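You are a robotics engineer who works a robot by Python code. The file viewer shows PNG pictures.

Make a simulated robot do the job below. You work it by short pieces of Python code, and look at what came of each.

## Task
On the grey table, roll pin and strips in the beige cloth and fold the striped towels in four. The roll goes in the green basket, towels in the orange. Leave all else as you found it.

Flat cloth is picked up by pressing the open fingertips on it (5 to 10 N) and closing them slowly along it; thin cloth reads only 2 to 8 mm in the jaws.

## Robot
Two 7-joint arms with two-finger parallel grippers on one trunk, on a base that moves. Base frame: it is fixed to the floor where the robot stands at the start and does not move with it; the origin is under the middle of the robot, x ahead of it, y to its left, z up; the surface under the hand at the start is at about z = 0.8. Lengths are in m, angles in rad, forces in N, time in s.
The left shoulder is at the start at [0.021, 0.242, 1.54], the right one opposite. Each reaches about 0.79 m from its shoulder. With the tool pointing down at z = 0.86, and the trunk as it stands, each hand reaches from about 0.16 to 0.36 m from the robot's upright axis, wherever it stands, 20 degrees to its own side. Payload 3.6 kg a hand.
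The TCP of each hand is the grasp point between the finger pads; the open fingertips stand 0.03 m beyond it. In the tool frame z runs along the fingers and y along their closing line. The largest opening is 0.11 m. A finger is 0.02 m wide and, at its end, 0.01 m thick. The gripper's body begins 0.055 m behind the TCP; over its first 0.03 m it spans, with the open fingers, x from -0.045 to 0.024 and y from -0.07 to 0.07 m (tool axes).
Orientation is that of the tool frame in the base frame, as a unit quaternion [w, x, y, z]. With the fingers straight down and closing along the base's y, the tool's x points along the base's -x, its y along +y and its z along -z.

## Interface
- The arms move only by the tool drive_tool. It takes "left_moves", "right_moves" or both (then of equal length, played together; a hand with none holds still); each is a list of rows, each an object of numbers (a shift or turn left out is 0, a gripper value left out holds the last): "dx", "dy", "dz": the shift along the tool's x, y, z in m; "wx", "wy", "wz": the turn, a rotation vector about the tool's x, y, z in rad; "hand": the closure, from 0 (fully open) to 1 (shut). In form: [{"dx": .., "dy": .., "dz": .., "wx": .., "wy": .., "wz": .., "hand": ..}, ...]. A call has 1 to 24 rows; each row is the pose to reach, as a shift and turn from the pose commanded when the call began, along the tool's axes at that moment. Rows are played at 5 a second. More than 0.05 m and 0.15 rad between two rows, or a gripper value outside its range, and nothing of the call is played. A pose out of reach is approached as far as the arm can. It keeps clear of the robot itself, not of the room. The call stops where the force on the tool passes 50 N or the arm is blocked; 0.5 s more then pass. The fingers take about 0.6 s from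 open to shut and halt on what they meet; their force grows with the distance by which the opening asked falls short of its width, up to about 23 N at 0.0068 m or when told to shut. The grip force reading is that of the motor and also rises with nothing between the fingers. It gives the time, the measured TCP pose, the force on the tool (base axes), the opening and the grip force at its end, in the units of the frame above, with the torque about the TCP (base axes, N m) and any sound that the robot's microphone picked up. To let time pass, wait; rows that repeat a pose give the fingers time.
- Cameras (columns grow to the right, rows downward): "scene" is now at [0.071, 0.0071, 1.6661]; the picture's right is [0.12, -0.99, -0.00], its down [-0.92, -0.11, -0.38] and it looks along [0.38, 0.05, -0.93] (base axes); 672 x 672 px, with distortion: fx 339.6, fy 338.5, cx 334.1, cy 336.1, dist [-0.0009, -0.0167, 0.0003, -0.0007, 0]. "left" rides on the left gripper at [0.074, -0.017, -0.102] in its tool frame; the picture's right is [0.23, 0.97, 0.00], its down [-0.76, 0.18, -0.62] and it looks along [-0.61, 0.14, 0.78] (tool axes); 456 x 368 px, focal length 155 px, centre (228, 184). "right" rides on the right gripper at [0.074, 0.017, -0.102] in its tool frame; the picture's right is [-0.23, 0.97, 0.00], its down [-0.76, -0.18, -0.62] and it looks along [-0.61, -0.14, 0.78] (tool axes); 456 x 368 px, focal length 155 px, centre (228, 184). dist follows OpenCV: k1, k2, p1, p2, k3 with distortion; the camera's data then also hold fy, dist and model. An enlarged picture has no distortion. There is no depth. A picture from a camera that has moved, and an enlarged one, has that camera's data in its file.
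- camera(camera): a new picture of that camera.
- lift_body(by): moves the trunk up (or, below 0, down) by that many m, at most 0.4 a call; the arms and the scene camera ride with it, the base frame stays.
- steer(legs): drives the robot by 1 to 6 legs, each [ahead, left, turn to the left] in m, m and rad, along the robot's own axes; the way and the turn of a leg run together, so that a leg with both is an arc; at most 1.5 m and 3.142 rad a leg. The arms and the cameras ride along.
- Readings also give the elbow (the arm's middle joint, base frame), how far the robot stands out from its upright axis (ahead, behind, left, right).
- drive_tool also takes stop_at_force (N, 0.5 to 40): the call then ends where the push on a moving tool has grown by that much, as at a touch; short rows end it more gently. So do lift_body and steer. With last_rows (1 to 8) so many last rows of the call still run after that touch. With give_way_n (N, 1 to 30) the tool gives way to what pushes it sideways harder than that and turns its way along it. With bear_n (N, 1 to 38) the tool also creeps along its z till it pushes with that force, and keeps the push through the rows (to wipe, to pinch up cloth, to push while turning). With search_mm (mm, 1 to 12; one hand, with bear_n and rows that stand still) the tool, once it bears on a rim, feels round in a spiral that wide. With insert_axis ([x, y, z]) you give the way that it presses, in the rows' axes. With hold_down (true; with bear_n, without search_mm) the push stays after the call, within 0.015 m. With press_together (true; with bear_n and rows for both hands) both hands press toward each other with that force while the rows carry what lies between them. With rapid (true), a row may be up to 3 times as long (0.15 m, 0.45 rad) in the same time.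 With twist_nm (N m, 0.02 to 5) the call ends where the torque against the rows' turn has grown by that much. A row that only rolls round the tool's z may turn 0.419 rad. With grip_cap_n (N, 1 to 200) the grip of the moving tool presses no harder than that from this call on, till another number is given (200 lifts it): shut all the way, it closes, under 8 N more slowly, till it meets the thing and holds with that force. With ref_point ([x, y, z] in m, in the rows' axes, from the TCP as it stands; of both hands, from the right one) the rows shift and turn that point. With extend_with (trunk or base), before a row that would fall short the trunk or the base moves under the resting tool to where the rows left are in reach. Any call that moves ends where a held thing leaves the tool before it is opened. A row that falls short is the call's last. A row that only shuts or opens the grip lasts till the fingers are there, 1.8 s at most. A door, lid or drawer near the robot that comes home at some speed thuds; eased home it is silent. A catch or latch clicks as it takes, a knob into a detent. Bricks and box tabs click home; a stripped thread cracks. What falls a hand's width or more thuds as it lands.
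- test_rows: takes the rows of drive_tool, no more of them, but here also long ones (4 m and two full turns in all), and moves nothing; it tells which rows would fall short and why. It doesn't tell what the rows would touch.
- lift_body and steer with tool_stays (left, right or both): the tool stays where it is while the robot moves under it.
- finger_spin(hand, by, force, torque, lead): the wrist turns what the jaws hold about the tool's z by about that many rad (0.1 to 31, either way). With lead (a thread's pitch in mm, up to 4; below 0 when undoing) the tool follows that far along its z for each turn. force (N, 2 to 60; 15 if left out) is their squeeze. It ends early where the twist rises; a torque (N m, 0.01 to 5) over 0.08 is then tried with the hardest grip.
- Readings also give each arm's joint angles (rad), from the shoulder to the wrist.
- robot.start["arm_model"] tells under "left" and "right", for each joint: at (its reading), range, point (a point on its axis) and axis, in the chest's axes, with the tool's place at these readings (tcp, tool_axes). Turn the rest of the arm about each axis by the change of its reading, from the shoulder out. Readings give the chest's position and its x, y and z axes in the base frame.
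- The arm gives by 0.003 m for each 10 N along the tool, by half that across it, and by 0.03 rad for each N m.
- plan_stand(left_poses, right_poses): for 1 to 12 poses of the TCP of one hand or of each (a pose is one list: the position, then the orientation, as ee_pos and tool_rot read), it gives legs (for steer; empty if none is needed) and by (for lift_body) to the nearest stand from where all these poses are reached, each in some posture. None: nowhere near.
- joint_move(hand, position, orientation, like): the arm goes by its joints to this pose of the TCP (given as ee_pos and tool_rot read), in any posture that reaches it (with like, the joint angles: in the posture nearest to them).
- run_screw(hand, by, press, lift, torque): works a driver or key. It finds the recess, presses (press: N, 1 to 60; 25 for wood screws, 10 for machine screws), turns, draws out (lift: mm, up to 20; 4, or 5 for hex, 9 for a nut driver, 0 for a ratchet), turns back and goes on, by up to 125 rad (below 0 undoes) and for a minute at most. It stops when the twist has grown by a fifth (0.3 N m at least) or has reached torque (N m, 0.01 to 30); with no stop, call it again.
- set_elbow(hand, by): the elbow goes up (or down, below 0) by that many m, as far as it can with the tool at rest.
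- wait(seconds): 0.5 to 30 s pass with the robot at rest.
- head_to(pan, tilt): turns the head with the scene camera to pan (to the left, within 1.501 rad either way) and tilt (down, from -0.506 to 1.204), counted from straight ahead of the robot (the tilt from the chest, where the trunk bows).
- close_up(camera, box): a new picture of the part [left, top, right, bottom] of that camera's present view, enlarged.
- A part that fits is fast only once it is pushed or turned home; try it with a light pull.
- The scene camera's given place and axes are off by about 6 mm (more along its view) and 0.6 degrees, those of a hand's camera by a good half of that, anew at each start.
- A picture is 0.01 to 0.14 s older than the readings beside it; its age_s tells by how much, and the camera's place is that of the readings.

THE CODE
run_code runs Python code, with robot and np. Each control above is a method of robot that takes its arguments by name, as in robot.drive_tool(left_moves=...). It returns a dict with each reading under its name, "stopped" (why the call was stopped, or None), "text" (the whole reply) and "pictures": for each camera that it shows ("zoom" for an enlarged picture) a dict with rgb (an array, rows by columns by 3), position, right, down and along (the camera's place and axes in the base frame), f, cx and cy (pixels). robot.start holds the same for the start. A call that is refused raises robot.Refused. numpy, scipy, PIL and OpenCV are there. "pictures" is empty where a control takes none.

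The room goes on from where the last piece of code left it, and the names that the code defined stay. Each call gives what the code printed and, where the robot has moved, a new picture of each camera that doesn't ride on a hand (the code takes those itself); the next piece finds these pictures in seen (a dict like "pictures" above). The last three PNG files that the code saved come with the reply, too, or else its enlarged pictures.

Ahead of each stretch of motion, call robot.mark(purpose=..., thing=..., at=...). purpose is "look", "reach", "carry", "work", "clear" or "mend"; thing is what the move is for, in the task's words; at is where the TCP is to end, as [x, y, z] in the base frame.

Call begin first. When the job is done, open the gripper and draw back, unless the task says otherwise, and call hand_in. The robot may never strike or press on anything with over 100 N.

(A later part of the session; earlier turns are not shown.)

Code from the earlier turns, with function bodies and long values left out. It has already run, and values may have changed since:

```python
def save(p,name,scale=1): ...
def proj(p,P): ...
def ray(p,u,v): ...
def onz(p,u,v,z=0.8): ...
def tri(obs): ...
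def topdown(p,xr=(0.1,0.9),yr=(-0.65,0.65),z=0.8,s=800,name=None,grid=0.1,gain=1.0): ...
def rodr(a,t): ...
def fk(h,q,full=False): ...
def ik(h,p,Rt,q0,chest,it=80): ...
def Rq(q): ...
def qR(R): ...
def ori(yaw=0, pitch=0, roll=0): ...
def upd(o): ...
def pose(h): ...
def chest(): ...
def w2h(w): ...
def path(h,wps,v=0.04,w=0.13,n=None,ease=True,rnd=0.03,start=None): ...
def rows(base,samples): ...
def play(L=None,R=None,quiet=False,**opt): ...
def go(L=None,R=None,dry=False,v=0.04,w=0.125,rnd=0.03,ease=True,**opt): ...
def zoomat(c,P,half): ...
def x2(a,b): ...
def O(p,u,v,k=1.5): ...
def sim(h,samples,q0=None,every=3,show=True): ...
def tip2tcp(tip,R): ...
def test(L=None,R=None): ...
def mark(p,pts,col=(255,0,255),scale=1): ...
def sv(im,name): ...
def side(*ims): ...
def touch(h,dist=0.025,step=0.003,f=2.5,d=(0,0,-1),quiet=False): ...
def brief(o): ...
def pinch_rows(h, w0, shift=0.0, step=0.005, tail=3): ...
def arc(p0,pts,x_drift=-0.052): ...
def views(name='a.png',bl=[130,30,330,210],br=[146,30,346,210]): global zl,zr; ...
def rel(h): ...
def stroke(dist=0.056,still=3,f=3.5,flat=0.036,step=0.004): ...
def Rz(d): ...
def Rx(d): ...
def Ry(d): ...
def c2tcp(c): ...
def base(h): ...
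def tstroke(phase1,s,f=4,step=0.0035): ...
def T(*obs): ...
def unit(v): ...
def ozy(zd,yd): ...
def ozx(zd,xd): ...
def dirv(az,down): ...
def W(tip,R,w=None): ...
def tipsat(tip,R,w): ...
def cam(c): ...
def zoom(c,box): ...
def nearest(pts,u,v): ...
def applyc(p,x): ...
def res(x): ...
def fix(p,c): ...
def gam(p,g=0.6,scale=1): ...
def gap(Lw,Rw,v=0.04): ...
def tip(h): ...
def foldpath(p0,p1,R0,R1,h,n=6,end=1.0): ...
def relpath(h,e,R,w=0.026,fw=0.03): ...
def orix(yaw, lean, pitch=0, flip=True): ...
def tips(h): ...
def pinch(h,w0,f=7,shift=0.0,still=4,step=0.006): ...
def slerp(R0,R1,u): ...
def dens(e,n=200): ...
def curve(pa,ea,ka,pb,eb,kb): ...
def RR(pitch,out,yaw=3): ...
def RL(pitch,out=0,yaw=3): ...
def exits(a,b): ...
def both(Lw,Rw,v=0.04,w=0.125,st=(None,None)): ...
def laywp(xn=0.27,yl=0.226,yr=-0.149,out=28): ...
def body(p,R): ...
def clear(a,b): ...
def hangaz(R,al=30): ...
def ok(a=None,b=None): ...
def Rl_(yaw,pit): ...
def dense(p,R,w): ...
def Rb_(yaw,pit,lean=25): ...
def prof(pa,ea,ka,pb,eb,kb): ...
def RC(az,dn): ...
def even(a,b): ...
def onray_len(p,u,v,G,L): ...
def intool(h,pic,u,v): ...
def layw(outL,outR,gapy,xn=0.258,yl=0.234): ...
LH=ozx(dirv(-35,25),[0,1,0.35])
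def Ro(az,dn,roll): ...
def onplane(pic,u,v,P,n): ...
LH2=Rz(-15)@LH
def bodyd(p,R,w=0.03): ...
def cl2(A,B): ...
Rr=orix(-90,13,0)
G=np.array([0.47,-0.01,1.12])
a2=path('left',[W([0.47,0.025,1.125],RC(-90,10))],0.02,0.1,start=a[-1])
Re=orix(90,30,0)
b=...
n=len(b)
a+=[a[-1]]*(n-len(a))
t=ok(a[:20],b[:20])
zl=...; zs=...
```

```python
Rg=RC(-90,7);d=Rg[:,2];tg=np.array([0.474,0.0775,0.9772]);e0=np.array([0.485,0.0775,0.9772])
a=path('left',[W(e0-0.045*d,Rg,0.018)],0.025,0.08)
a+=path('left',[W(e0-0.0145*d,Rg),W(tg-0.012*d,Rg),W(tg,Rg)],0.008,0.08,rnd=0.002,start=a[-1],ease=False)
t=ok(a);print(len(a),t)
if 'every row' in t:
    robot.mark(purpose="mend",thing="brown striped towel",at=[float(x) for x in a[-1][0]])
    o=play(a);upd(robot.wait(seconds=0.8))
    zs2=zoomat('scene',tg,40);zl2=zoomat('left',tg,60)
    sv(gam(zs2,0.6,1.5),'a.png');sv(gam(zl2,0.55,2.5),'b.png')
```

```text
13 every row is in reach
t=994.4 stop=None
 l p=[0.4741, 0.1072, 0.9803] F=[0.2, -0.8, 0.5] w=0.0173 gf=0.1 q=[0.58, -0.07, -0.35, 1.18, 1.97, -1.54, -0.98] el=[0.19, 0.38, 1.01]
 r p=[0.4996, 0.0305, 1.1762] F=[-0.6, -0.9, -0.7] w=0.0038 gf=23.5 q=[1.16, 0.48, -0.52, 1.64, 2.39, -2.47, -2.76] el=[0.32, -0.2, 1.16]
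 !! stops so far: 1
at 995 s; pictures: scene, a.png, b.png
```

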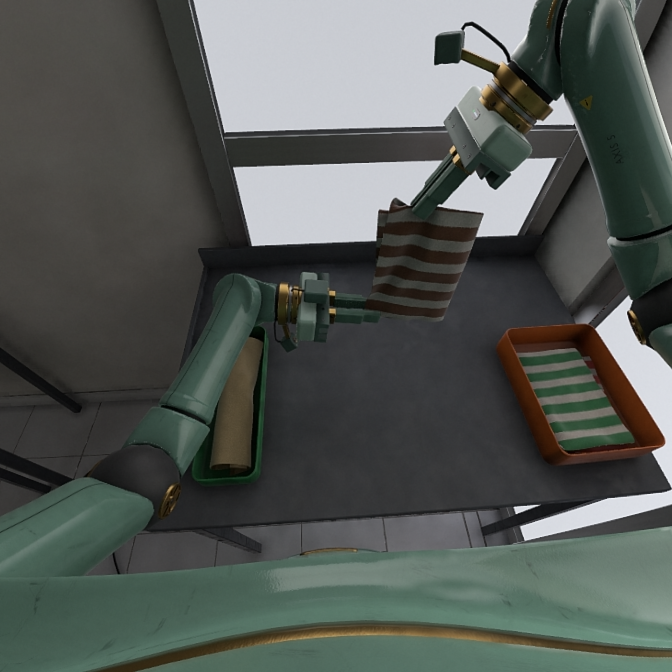

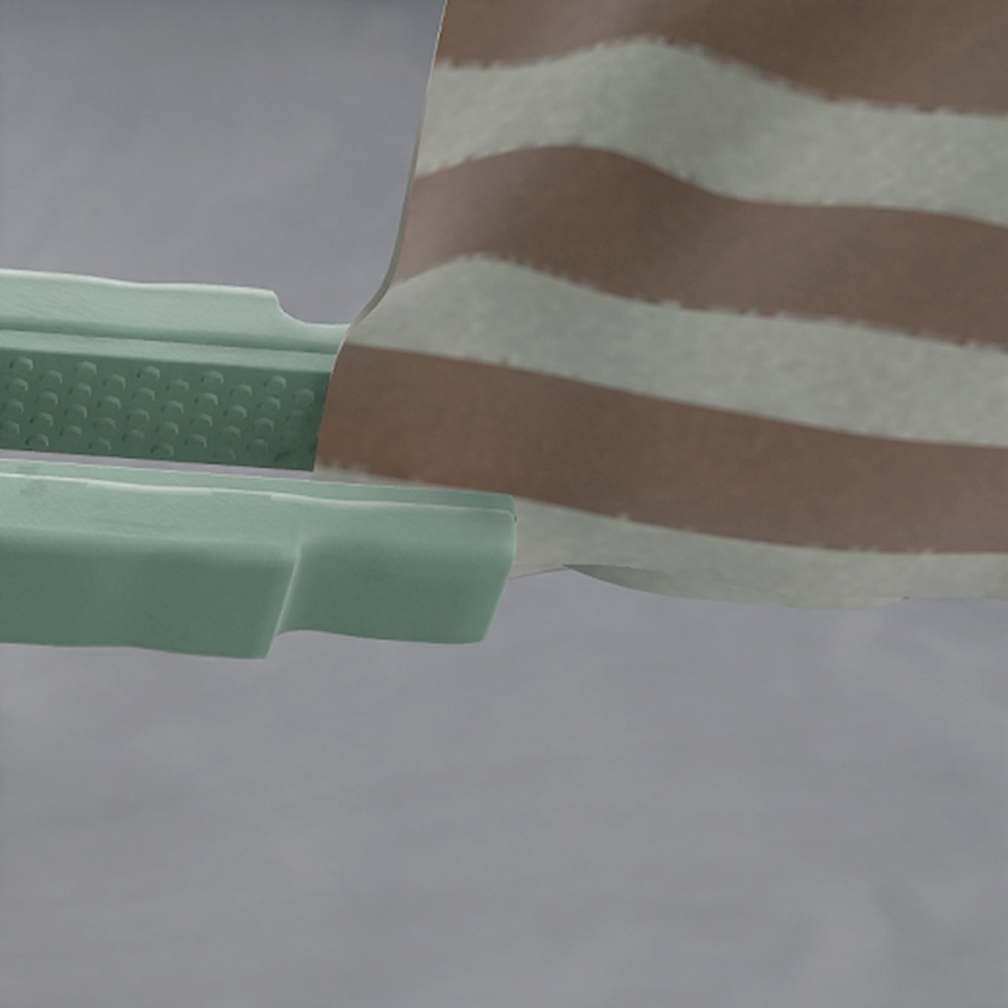

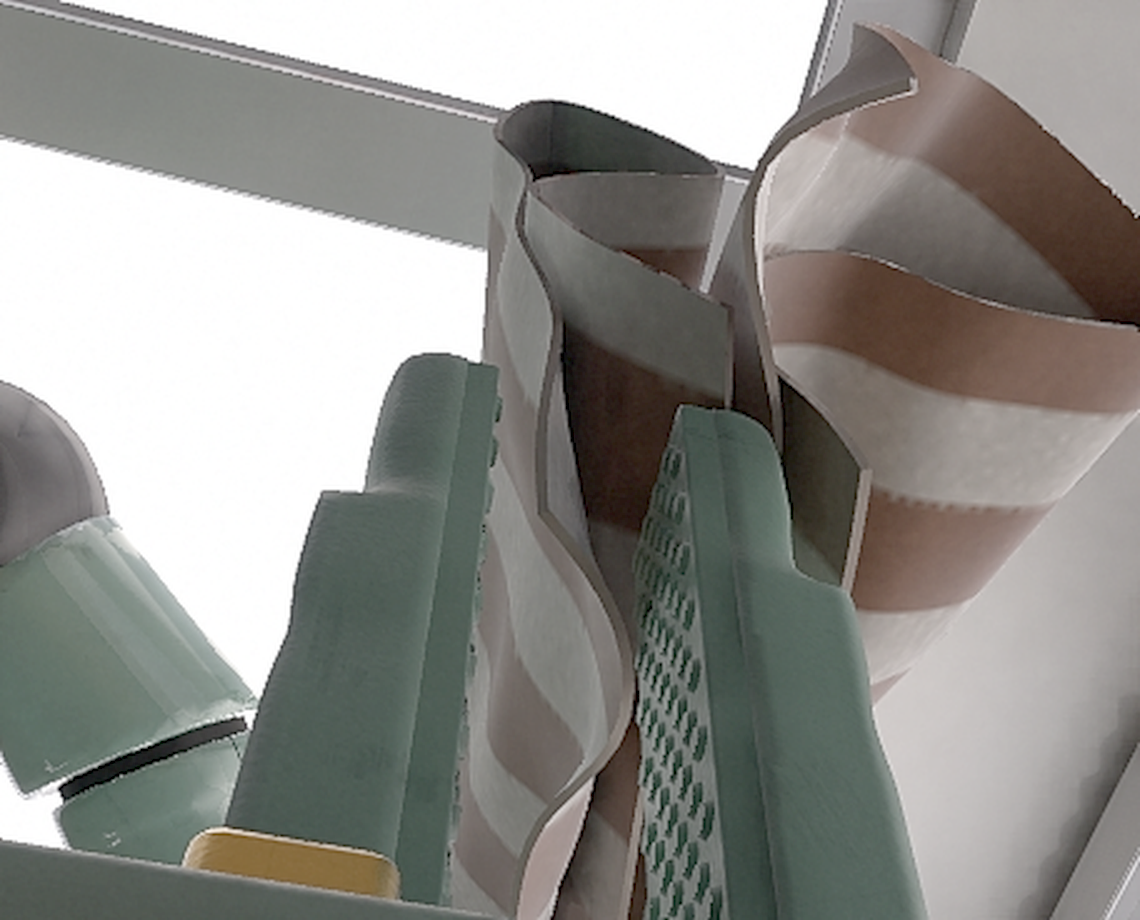

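```python
p,R=base('left')
robot.mark(purpose="mend",thing="brown striped towel",at=[float(x) for x in p])
o=play([(p,R,1.0)],None,grip_cap_n=200)
RL0=pose('left')[1];RR0=pose('right')[1]
LH3=Rz(27)@LH;RRe=RC(53,13)
a1,b1=both([W([0.497,0.15,1.045],slerp(RL0,LH2,0.3)),W([0.52,0.19,1.16],slerp(RL0,LH2,0.62))],[W([0.505,0.045,1.135],orix(80,30,0))],v=0.028,w=0.1)
so=(b1[-1][0],b1[-1][1],w2h(0.04))
b2=path('right',[W([0.51,-0.03,1.125],ozx(dirv(68,52),[1,0.3,0]),0.04),W([0.50,-0.04,1.05],ozx(dirv(58,35),[0.8,-0.5,-0.3])),W([0.465,0.035,0.99],RRe,0.036)],0.028,0.12,start=so)
a2=path('left',[W([0.55,0.195,1.26],slerp(RL0,LH2,0.85)),W([0.575,0.17,1.335],LH2)],0.02,0.1,start=a1[-1])
a2+=path('left',[W([0.575,0.17,1.335],LH3)],0.02,0.1,n=len(b2)-len(a2),start=a2[-1])
d_=np.array([np.linalg.norm(x[0]+0.02*x[1][:,2]-y[0]-0.025*y[1][:,2]) for x,y in zip(a1,b1)]);print(d_.round(3),len(a2),len(b2))
a=a1+[a1[-1]]*2;b=b1+[so]*2
t=ok(a+a2[:15],b+b2[:15]);print(t,clear(a+a2,b+b2).min());q,er=sim('right',b+b2,every=10)
if 'every row' in t and o['left_grip_width']<0.003 and o['left_finger_force']>10:
    robot.mark(purpose="mend",thing="brown striped towel",at=[float(x) for x in a2[-1][0]])
    o=play(a+a2,b+b2);upd(robot.wait(seconds=2.5))
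    Pc=np.array([0.51,0.11,0.965])
    zs=zoomat('scene',Pc,55);zr=zoomat('right',Pc,60)
    sv(gam(zs,0.6,1.5),'a.png');sv(gam(zr,0.55,2.5),'b.png')
```

```text
t=995.9 stop=None
 l p=[0.4737, 0.1074, 0.9808] F=[0.1, -0.8, 0.6] w=0.0019 gf=22.9 q=[0.57, -0.07, -0.35, 1.18, 1.97, -1.54, -0.98] el=[0.19, 0.37, 1.01]
 r p=[0.4996, 0.0305, 1.1761] F=[-0.5, -1.0, -0.8] w=0.0038 gf=22.8 q=[1.16, 0.48, -0.52, 1.64, 2.39, -2.47, -2.76] el=[0.32, -0.2, 1.16]
 !! stops so far: 1
[0.177 0.168 0.161 0.156 0.152 0.148 0.144 0.141 0.142 0.147 0.154 0.158] 35 35
every row is in reach 0.114
r 0 [0.5   0.03  1.175] el [ 0.32 -0.2   1.15] q [ 1.16  0.48 -0.52  1.64  2.38 -2.46 -2.76] err 0.0000
r 10 [0.502 0.03  1.162] el [ 0.32 -0.2   1.14] q [ 1.09  0.47 -0.49  1.71  2.24 -2.41 -2.68] err 0.0000
r 20 [ 0.503 -0.012  1.154] el [ 0.29 -0.24  1.13] q [ 1.    0.62 -0.42  1.78  2.17 -2.19 -2.24] err 0.0002
r 30 [ 0.493 -0.055  1.1  ] el [ 0.2  -0.29  1.08] q [ 0.58  0.75 -0.19  1.92  1.92 -1.7  -1.6 ] err 0.0000
r 40 [ 0.466 -0.023  1.03 ] el [ 0.11 -0.24  1.  ] q [ 0.16  0.54 -0.02  2.01  1.71 -1.27 -0.98] err 0.0000
r 48 [0.447 0.012 0.997] el [ 0.06 -0.19  0.97] q [-0.02  0.32  0.    2.03  1.57 -1.05 -0.62] err 0.0001
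t=1007.7 stop=None
 l p=[0.5478, 0.1734, 1.3482] F=[0.0, -0.6, 0.0] w=0.0019 gf=22.8 q=[1.38, -0.08, -0.68, 1.71, 0.98, -2.22, -0.24] el=[0.33, 0.37, 1.21]
 r p=[0.4467, 0.0124, 0.9963] F=[-2.2, -2.5, 0.0] w=0.0367 gf=0.1 q=[-0.02, 0.27, 0.03, 2.04, 1.57, -1.11, -0.62] el=[0.06, -0.17, 0.97]
 !! stops so far: 1
at 1010 s; pictures: scene, a.png, b.png
```

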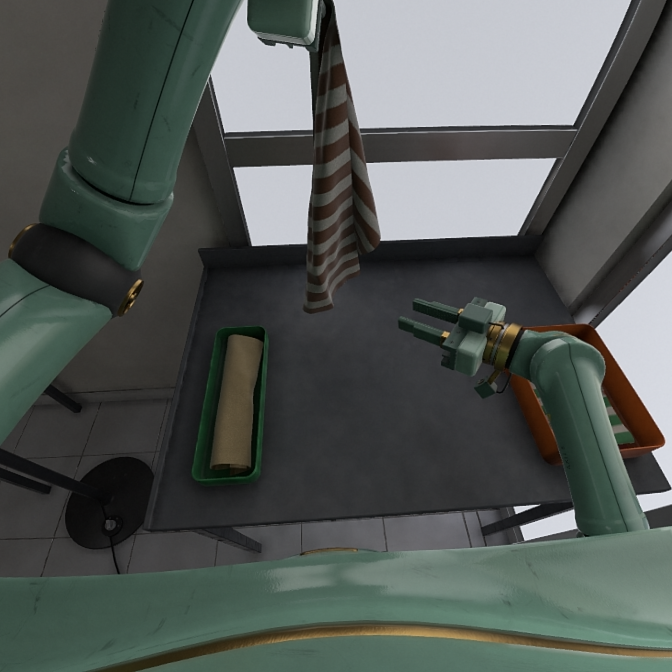

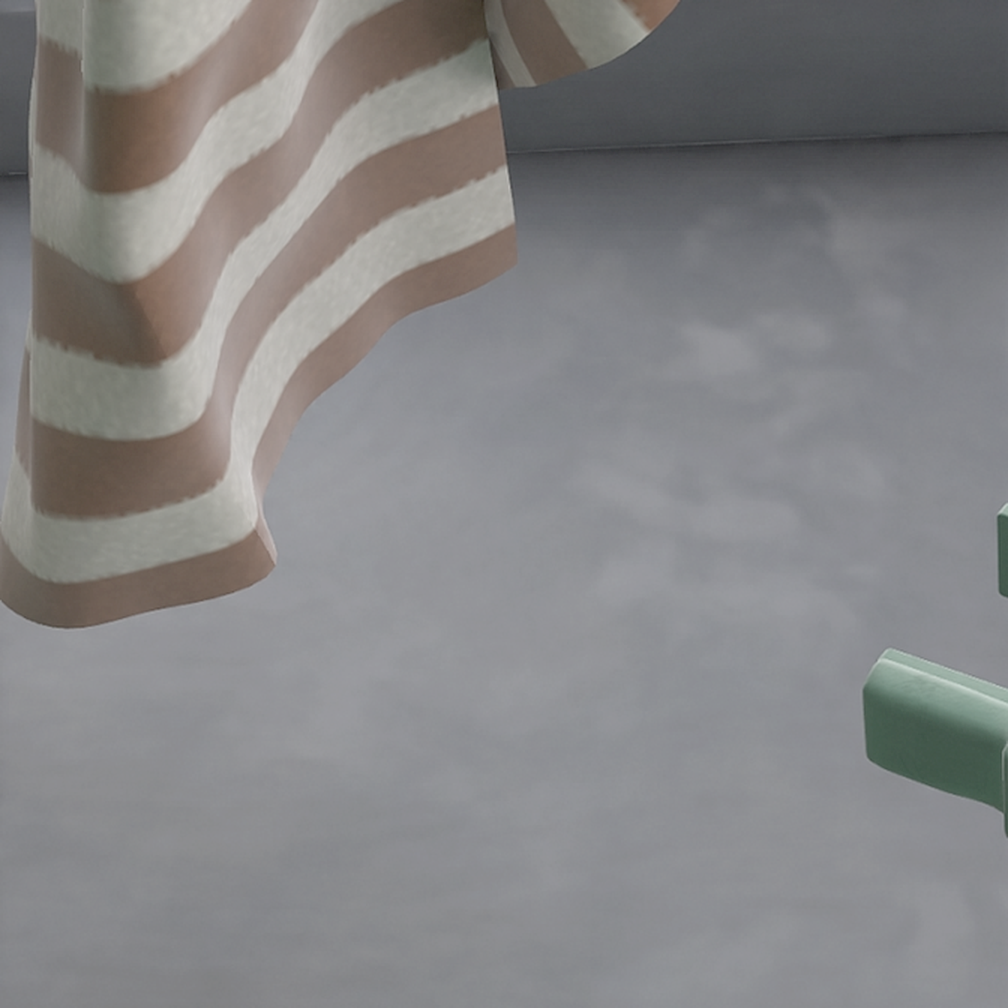

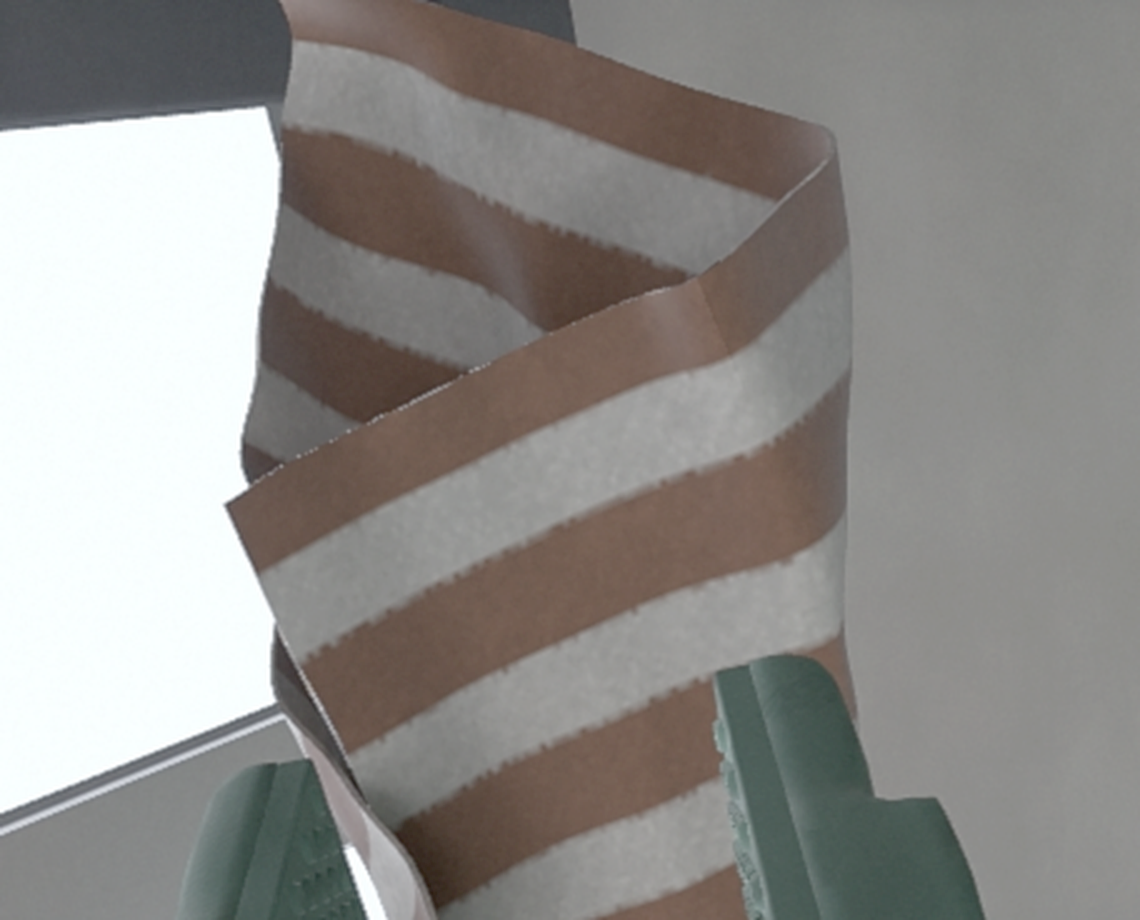

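```python
C=T((zs,517,262,1.5),(zr,226,505,2.5));b1=T((zs,513,222,1.5),(zr,258,572,2.5));b3=T((zs,498,103,1.5),(zr,348,755,2.5))
e=curve(zs,[(470,292),(400,320),(350,370),(300,415)],1.5,zr,np.array([(226,505),(350,430),(470,372),(560,328),(640,295),(700,278)]),2.5)
sd=unit(e[1]-C);print(np.degrees(np.arctan2(sd[1],sd[0])),np.degrees(np.arcsin(sd[2])),unit(b3-C))
zs3=zoom('scene',[280,120,430,330]);sv(gam(zs3,0.6,1.4),'a.png')
zr3=zoomat('right',C+[0,0,0.05],70);sv(gam(zr3,0.6,2.2),'b.png')
```

```text
[0.5813 0.1036 0.9609] [0.001 0.001]
[0.5801 0.1053 0.973 ] [0.0009 0.0009]
[0.5754 0.1106 1.0085] [0.0013 0.0013]
[0.575 0.114 0.958] 0.0 29
[0.57  0.128 0.954] 0.0001 60
[0.558 0.139 0.951] 0.0 93
[0.548 0.149 0.949] 0.0 124
115.02632071815984 -13.58135175521983 [-0.1218  0.1446  0.982 ]
at 1010 s; pictures: a.png, b.png
```

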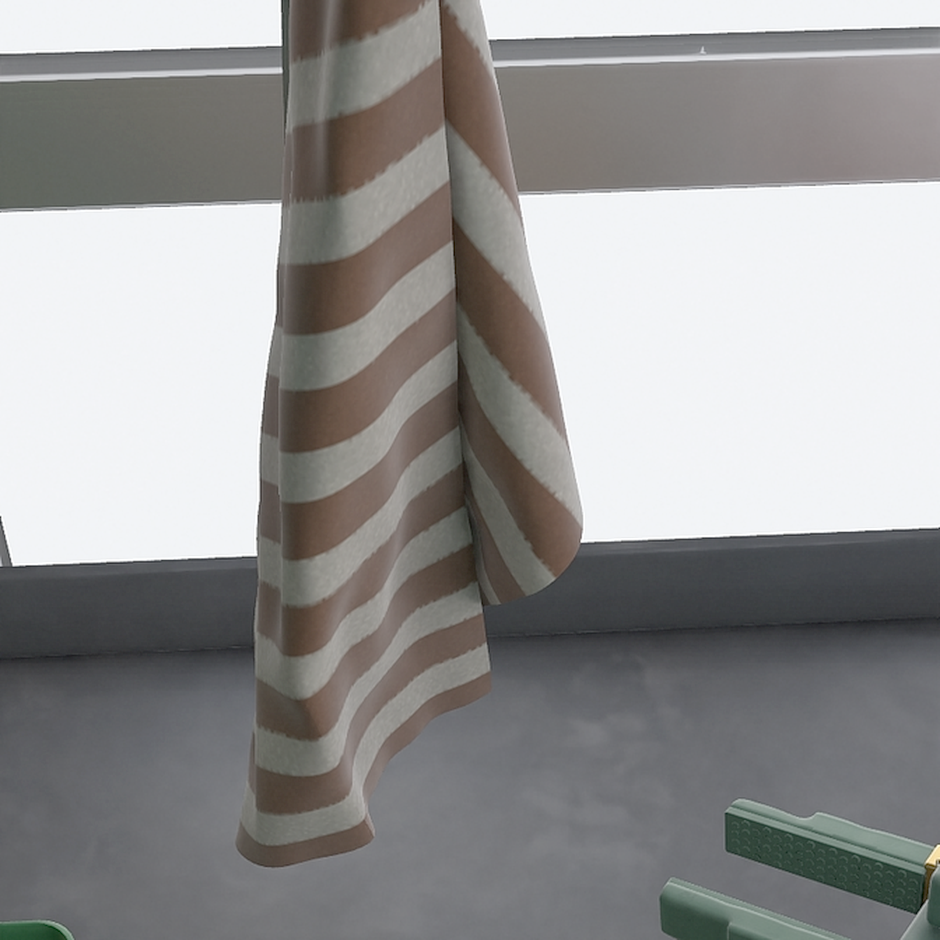

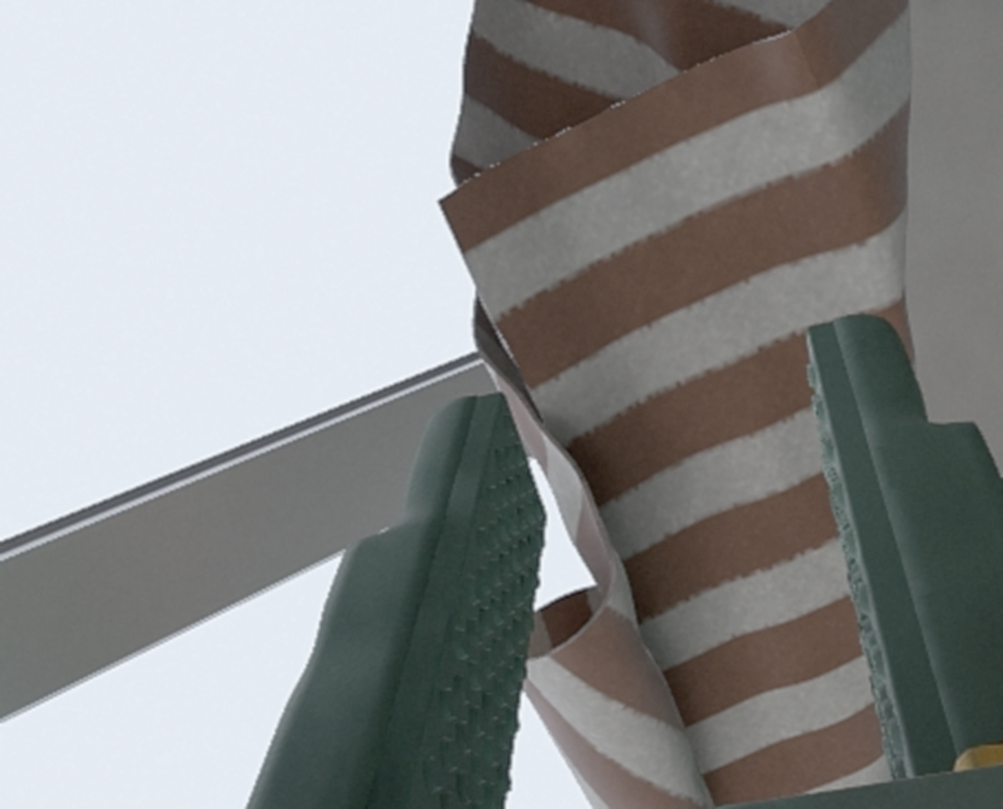

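```python
bl=curve(zs3,[(483,598),(500,603),(530,594),(555,578),(580,545),(582,520)],1.4,zr3,np.array([(478,300),(478,345),(520,390),(575,460),(605,530),(605,590),(590,615),(545,650),(528,655)]),2.2)
G0=tip('left');d=dirv(112,13);Rt=RC(112,13);tg=C+0.025*d-0.011*Rt[:,0]
print(np.round((bl-tg)@Rt,3))
```

```text
[0.582 0.111 1.009] 0.0 47
[0.567 0.106 1.02 ] 0.0 75
[0.549 0.097 1.04 ] 0.0 124
[0.545 0.089 1.051] 0.0001 150
[0.552 0.081 1.059] 0.0 177
[0.56  0.08  1.064] 0.0 188
[[-0.037 -0.004 -0.029]
 [-0.048  0.012 -0.031]
 [-0.067  0.033 -0.037]
 [-0.076  0.039 -0.045]
 [-0.083  0.035 -0.057]
 [-0.087  0.029 -0.062]]
at 1010 s; pictures: none, as the robot has not moved
```

```python
yaw=-45;G=np.array([0.565,0.17,1.335]);R3=Rz(yaw)@LH3;Cn=G+Rz(yaw)@(C-G0)
Rg=RC(69,13);tg=Cn+0.025*Rg[:,2]-0.011*Rg[:,0]
a,b=both([W(G,R3)],[W(tg-0.08*Rg[:,2],Rg)],w=0.075)
t=ok(a,b);print(len(a),t,np.round(tg,3))
b2=path('right',[W(tg,Rg)],0.02,0.1,start=b[-1]);print(ok(a+[a[-1]]*len(b2),b+b2))
if 'every row' in t:
    robot.mark(purpose="mend",thing="brown striped towel",at=[float(x) for x in b[-1][0]])
    o=play(a,b);upd(robot.wait(seconds=3))
    zs=zoomat('scene',Cn,45);zr=zoomat('right',Cn,50)
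    sv(gam(zs,0.6,1.5),'a.png');sv(gam(zr,0.55,2.5),'b.png')
```

```text
13 every row is in reach [0.532 0.144 0.966]
every row is in reach
t=1013.2 stop=None
 l p=[0.5492, 0.1926, 1.3474] F=[0.6, -0.5, 0.2] w=0.0019 gf=22.8 q=[1.31, 0.11, -0.42, 1.61, 1.57, -1.77, -1.15] el=[0.32, 0.44, 1.19]
 r p=[0.4937, 0.044, 0.9907] F=[-2.0, -2.7, -0.3] w=0.0367 gf=0.0 q=[0.28, 0.33, -0.11, 1.69, 1.87, -1.29, -0.76] el=[0.15, -0.18, 0.98]
 !! stops so far: 1
at 1016 s; pictures: scene, a.png, b.png
```

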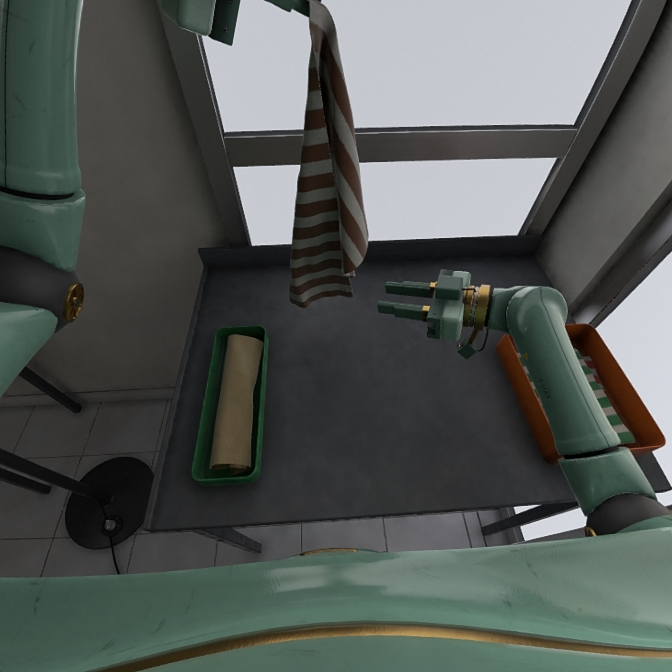

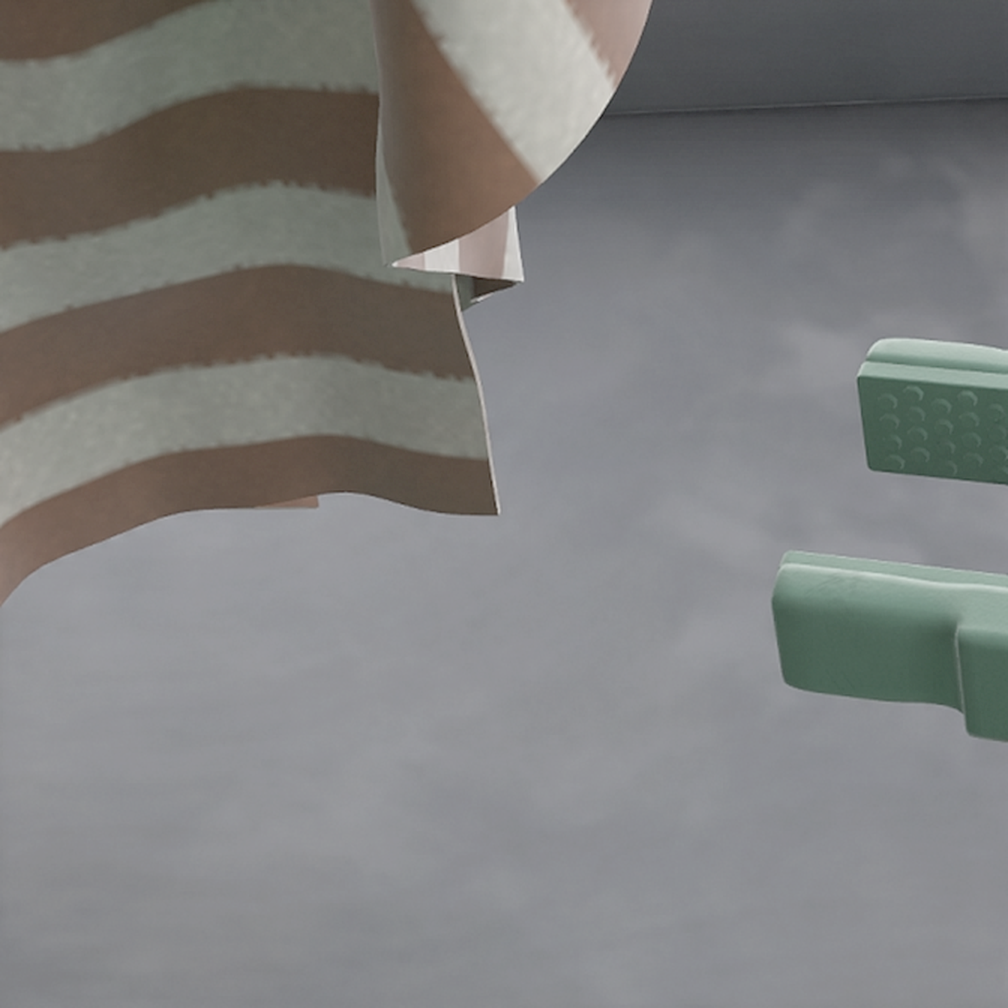

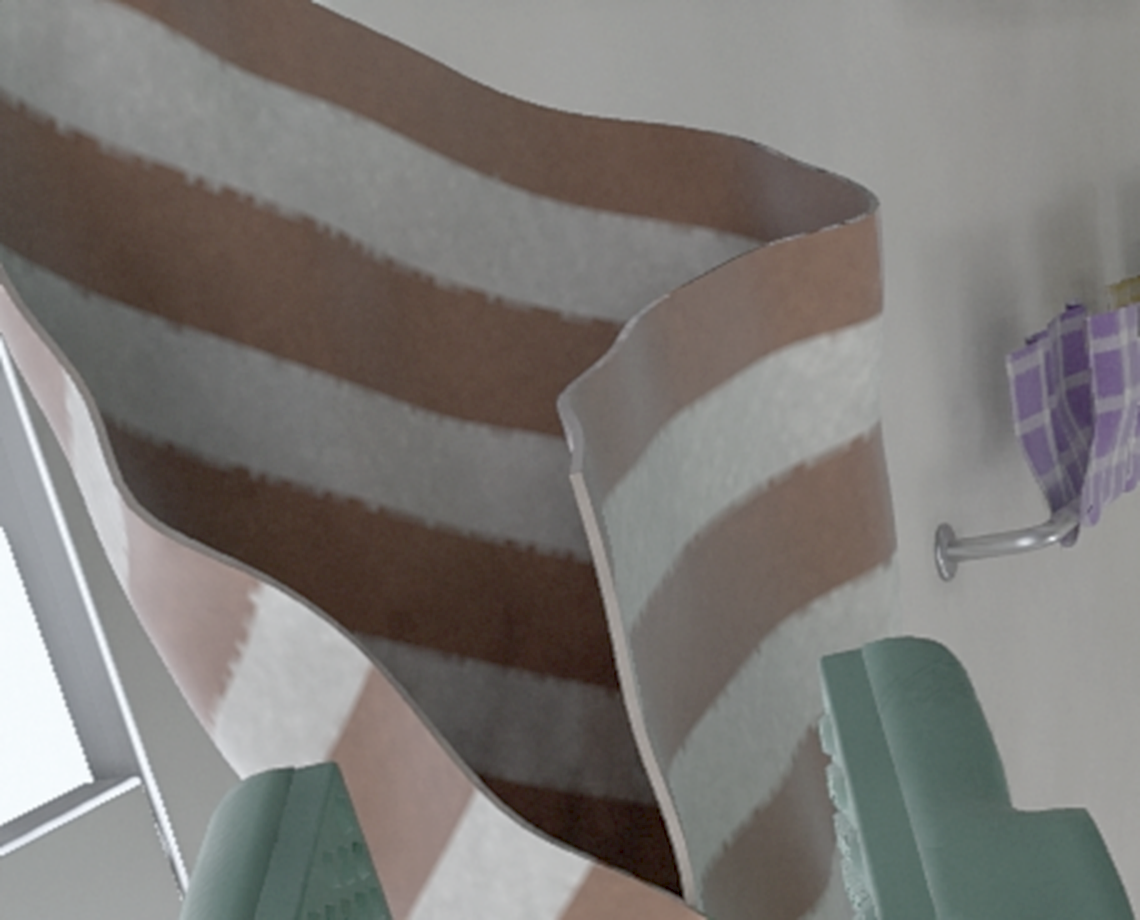

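```python
C=T((zs,498,514,1.5),(zr,577,475,2.5));k=T((zs,345,492,1.5),(zr,563,398,2.5))
p,R=pose('right');print(np.round((np.array([C,k])-p)@R,4))
ct=(C-p)@R;tg=p+R@(ct+np.array([-0.0105,0.0,0.026]))
b=path('right',[W(tg,Rg)],0.018,0.08);t=ok(None,b);print(t,np.round(tg,3))
if 'every row' in t and abs(ct[1])<0.02:
    robot.mark(purpose="mend",thing="brown striped towel",at=[float(x) for x in b[-1][0]])
    o=play(None,b);upd(robot.wait(seconds=0.6))
    zs2=zoomat('scene',tg,40);zr2=zoomat('right',tg,60)
    sv(gam(zs2,0.6,1.5),'a.png');sv(gam(zr2,0.6,2.5),'b.png')
```

```text
[0.5211 0.1193 0.9616] [0.0013 0.0013]
[0.532  0.1434 0.9551] [0.0016 0.0016]
[[0.0103 0.0015 0.0847]
 [0.0108 0.0001 0.1119]]
every row is in reach [0.531 0.145 0.966]
t=1018.0 stop=None
 l p=[0.5489, 0.1925, 1.3477] F=[0.4, -0.5, 0.4] w=0.0019 gf=22.7 q=[1.31, 0.11, -0.42, 1.62, 1.57, -1.77, -1.15] el=[0.32, 0.44, 1.19]
 r p=[0.5211, 0.1171, 0.9725] F=[-2.1, -2.9, -0.4] w=0.0367 gf=0.0 q=[0.39, 0.16, -0.2, 1.53, 1.7, -1.22, -0.82] el=[0.18, -0.12, 0.98]
 !! stops so far: 1
at 1019 s; pictures: scene, a.png, b.png
```

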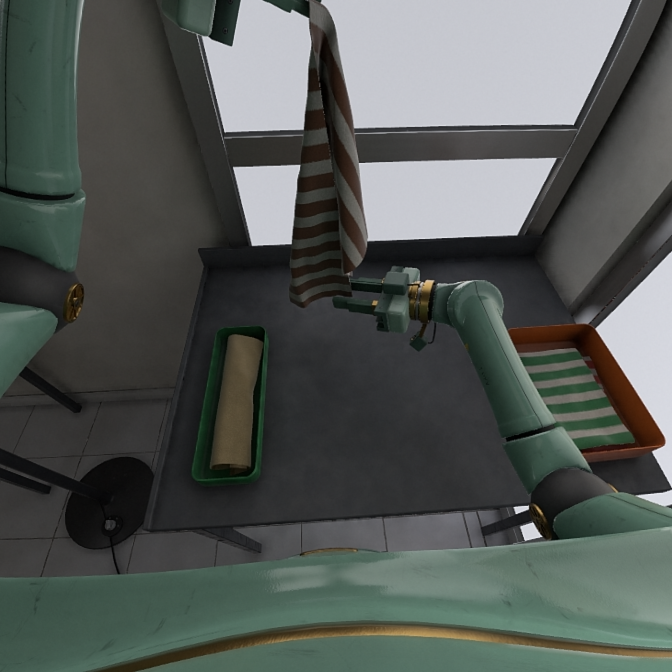

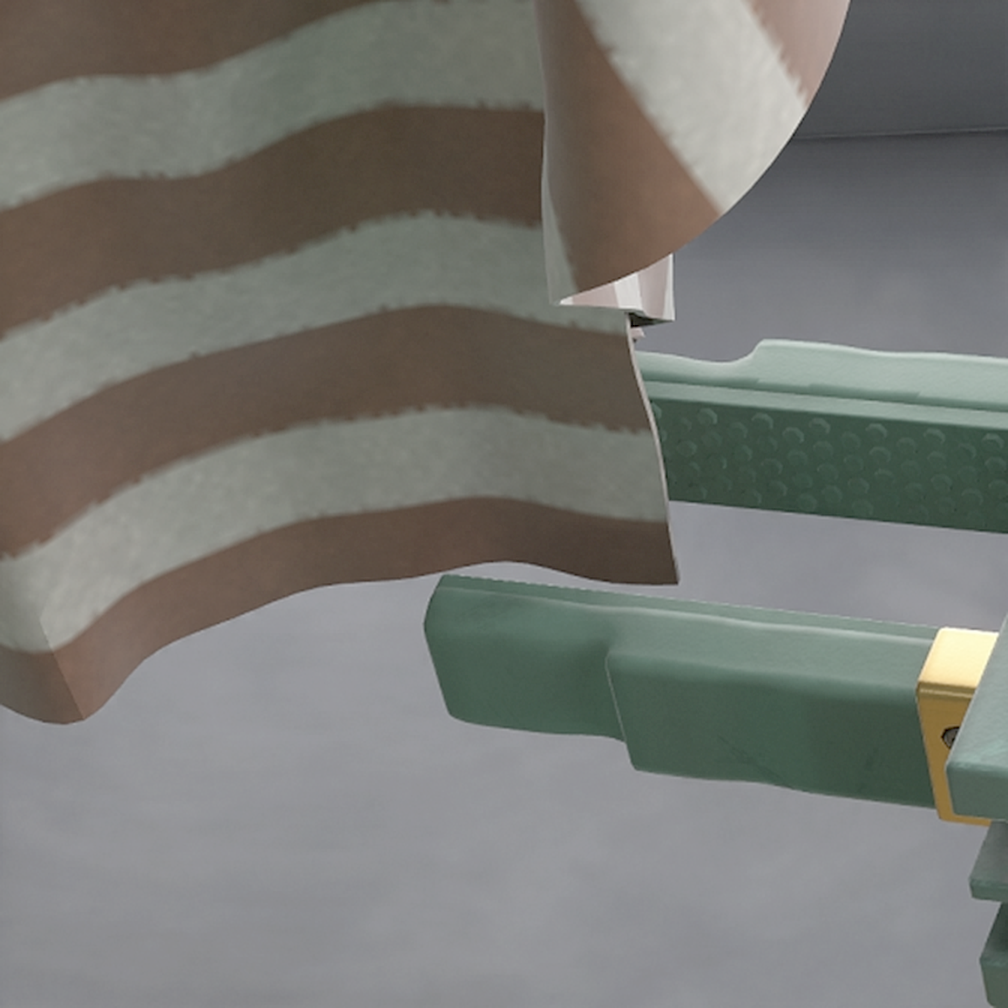

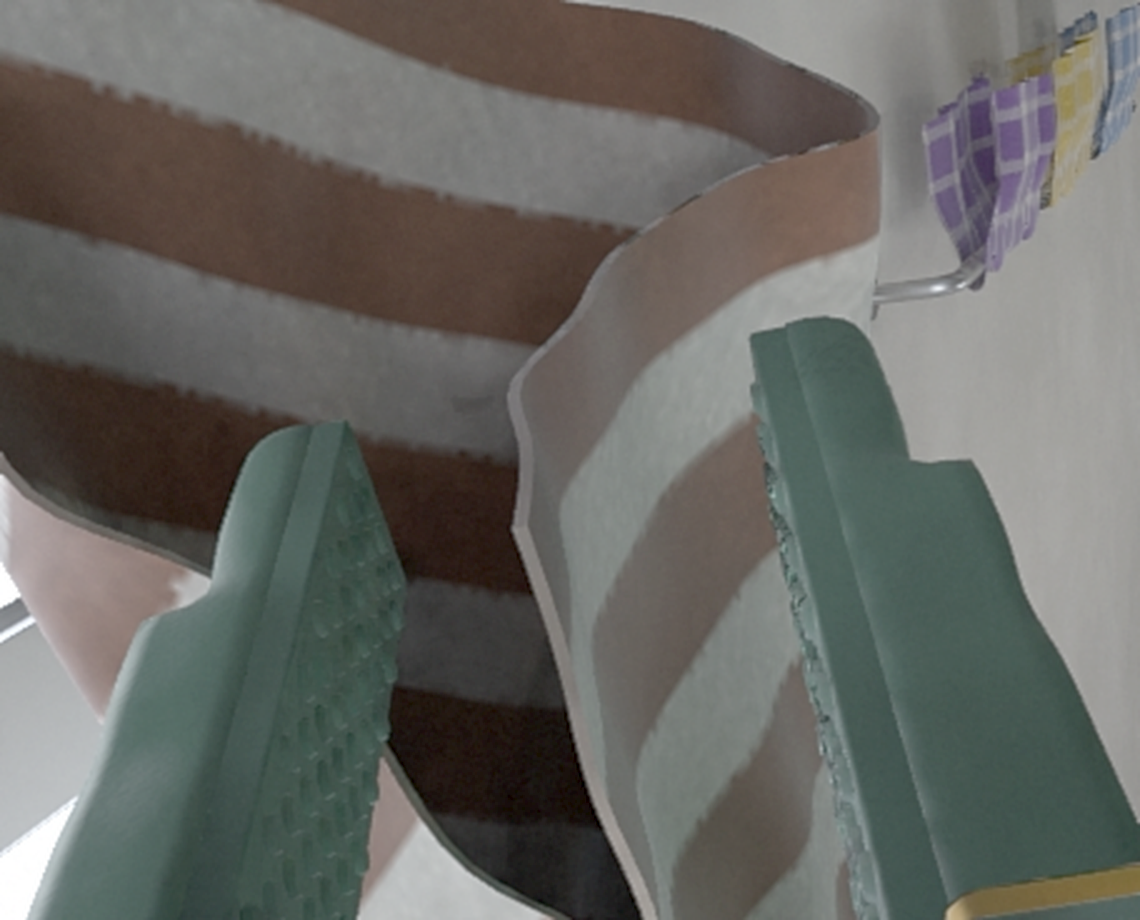

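```python
robot.mark(purpose="mend",thing="brown striped towel",at=[0.531,0.145,0.966])
p,R=base('right')
r=play(None,[(p,R,w2h(0.018)),(p,R,1.0)],grip_cap_n=200)
import inspect
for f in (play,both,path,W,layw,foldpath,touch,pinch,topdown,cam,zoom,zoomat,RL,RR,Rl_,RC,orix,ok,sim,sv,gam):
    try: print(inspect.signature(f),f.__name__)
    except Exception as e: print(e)
pr=cam('right'); ps=cam('scene')
from PIL import Image
Image.fromarray(pr['rgb']).resize((1368,1104),Image.LANCZOS).save('a.png')
Image.fromarray(ps['rgb']).resize((1344,1344),Image.LANCZOS).save('b.png')
```

```text
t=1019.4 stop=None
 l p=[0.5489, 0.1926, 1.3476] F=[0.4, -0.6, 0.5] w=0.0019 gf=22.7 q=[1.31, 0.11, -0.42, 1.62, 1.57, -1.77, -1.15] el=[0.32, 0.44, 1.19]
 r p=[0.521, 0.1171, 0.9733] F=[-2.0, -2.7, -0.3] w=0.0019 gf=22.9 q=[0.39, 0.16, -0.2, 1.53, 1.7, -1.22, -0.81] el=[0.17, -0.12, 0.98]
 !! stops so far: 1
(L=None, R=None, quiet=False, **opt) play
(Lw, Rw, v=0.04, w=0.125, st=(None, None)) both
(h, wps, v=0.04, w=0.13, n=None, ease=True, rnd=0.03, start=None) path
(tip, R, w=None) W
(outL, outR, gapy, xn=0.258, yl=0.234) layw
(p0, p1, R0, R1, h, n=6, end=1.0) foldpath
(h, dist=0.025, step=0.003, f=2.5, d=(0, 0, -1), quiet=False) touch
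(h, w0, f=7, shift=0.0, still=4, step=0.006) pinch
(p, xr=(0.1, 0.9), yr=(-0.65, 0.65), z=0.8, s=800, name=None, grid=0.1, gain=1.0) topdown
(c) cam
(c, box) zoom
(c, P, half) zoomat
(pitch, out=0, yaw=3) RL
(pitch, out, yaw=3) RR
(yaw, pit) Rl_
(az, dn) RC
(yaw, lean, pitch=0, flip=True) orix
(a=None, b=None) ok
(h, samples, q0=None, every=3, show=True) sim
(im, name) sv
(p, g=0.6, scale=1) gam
at 1020 s; pictures: scene, a.png, b.png
```

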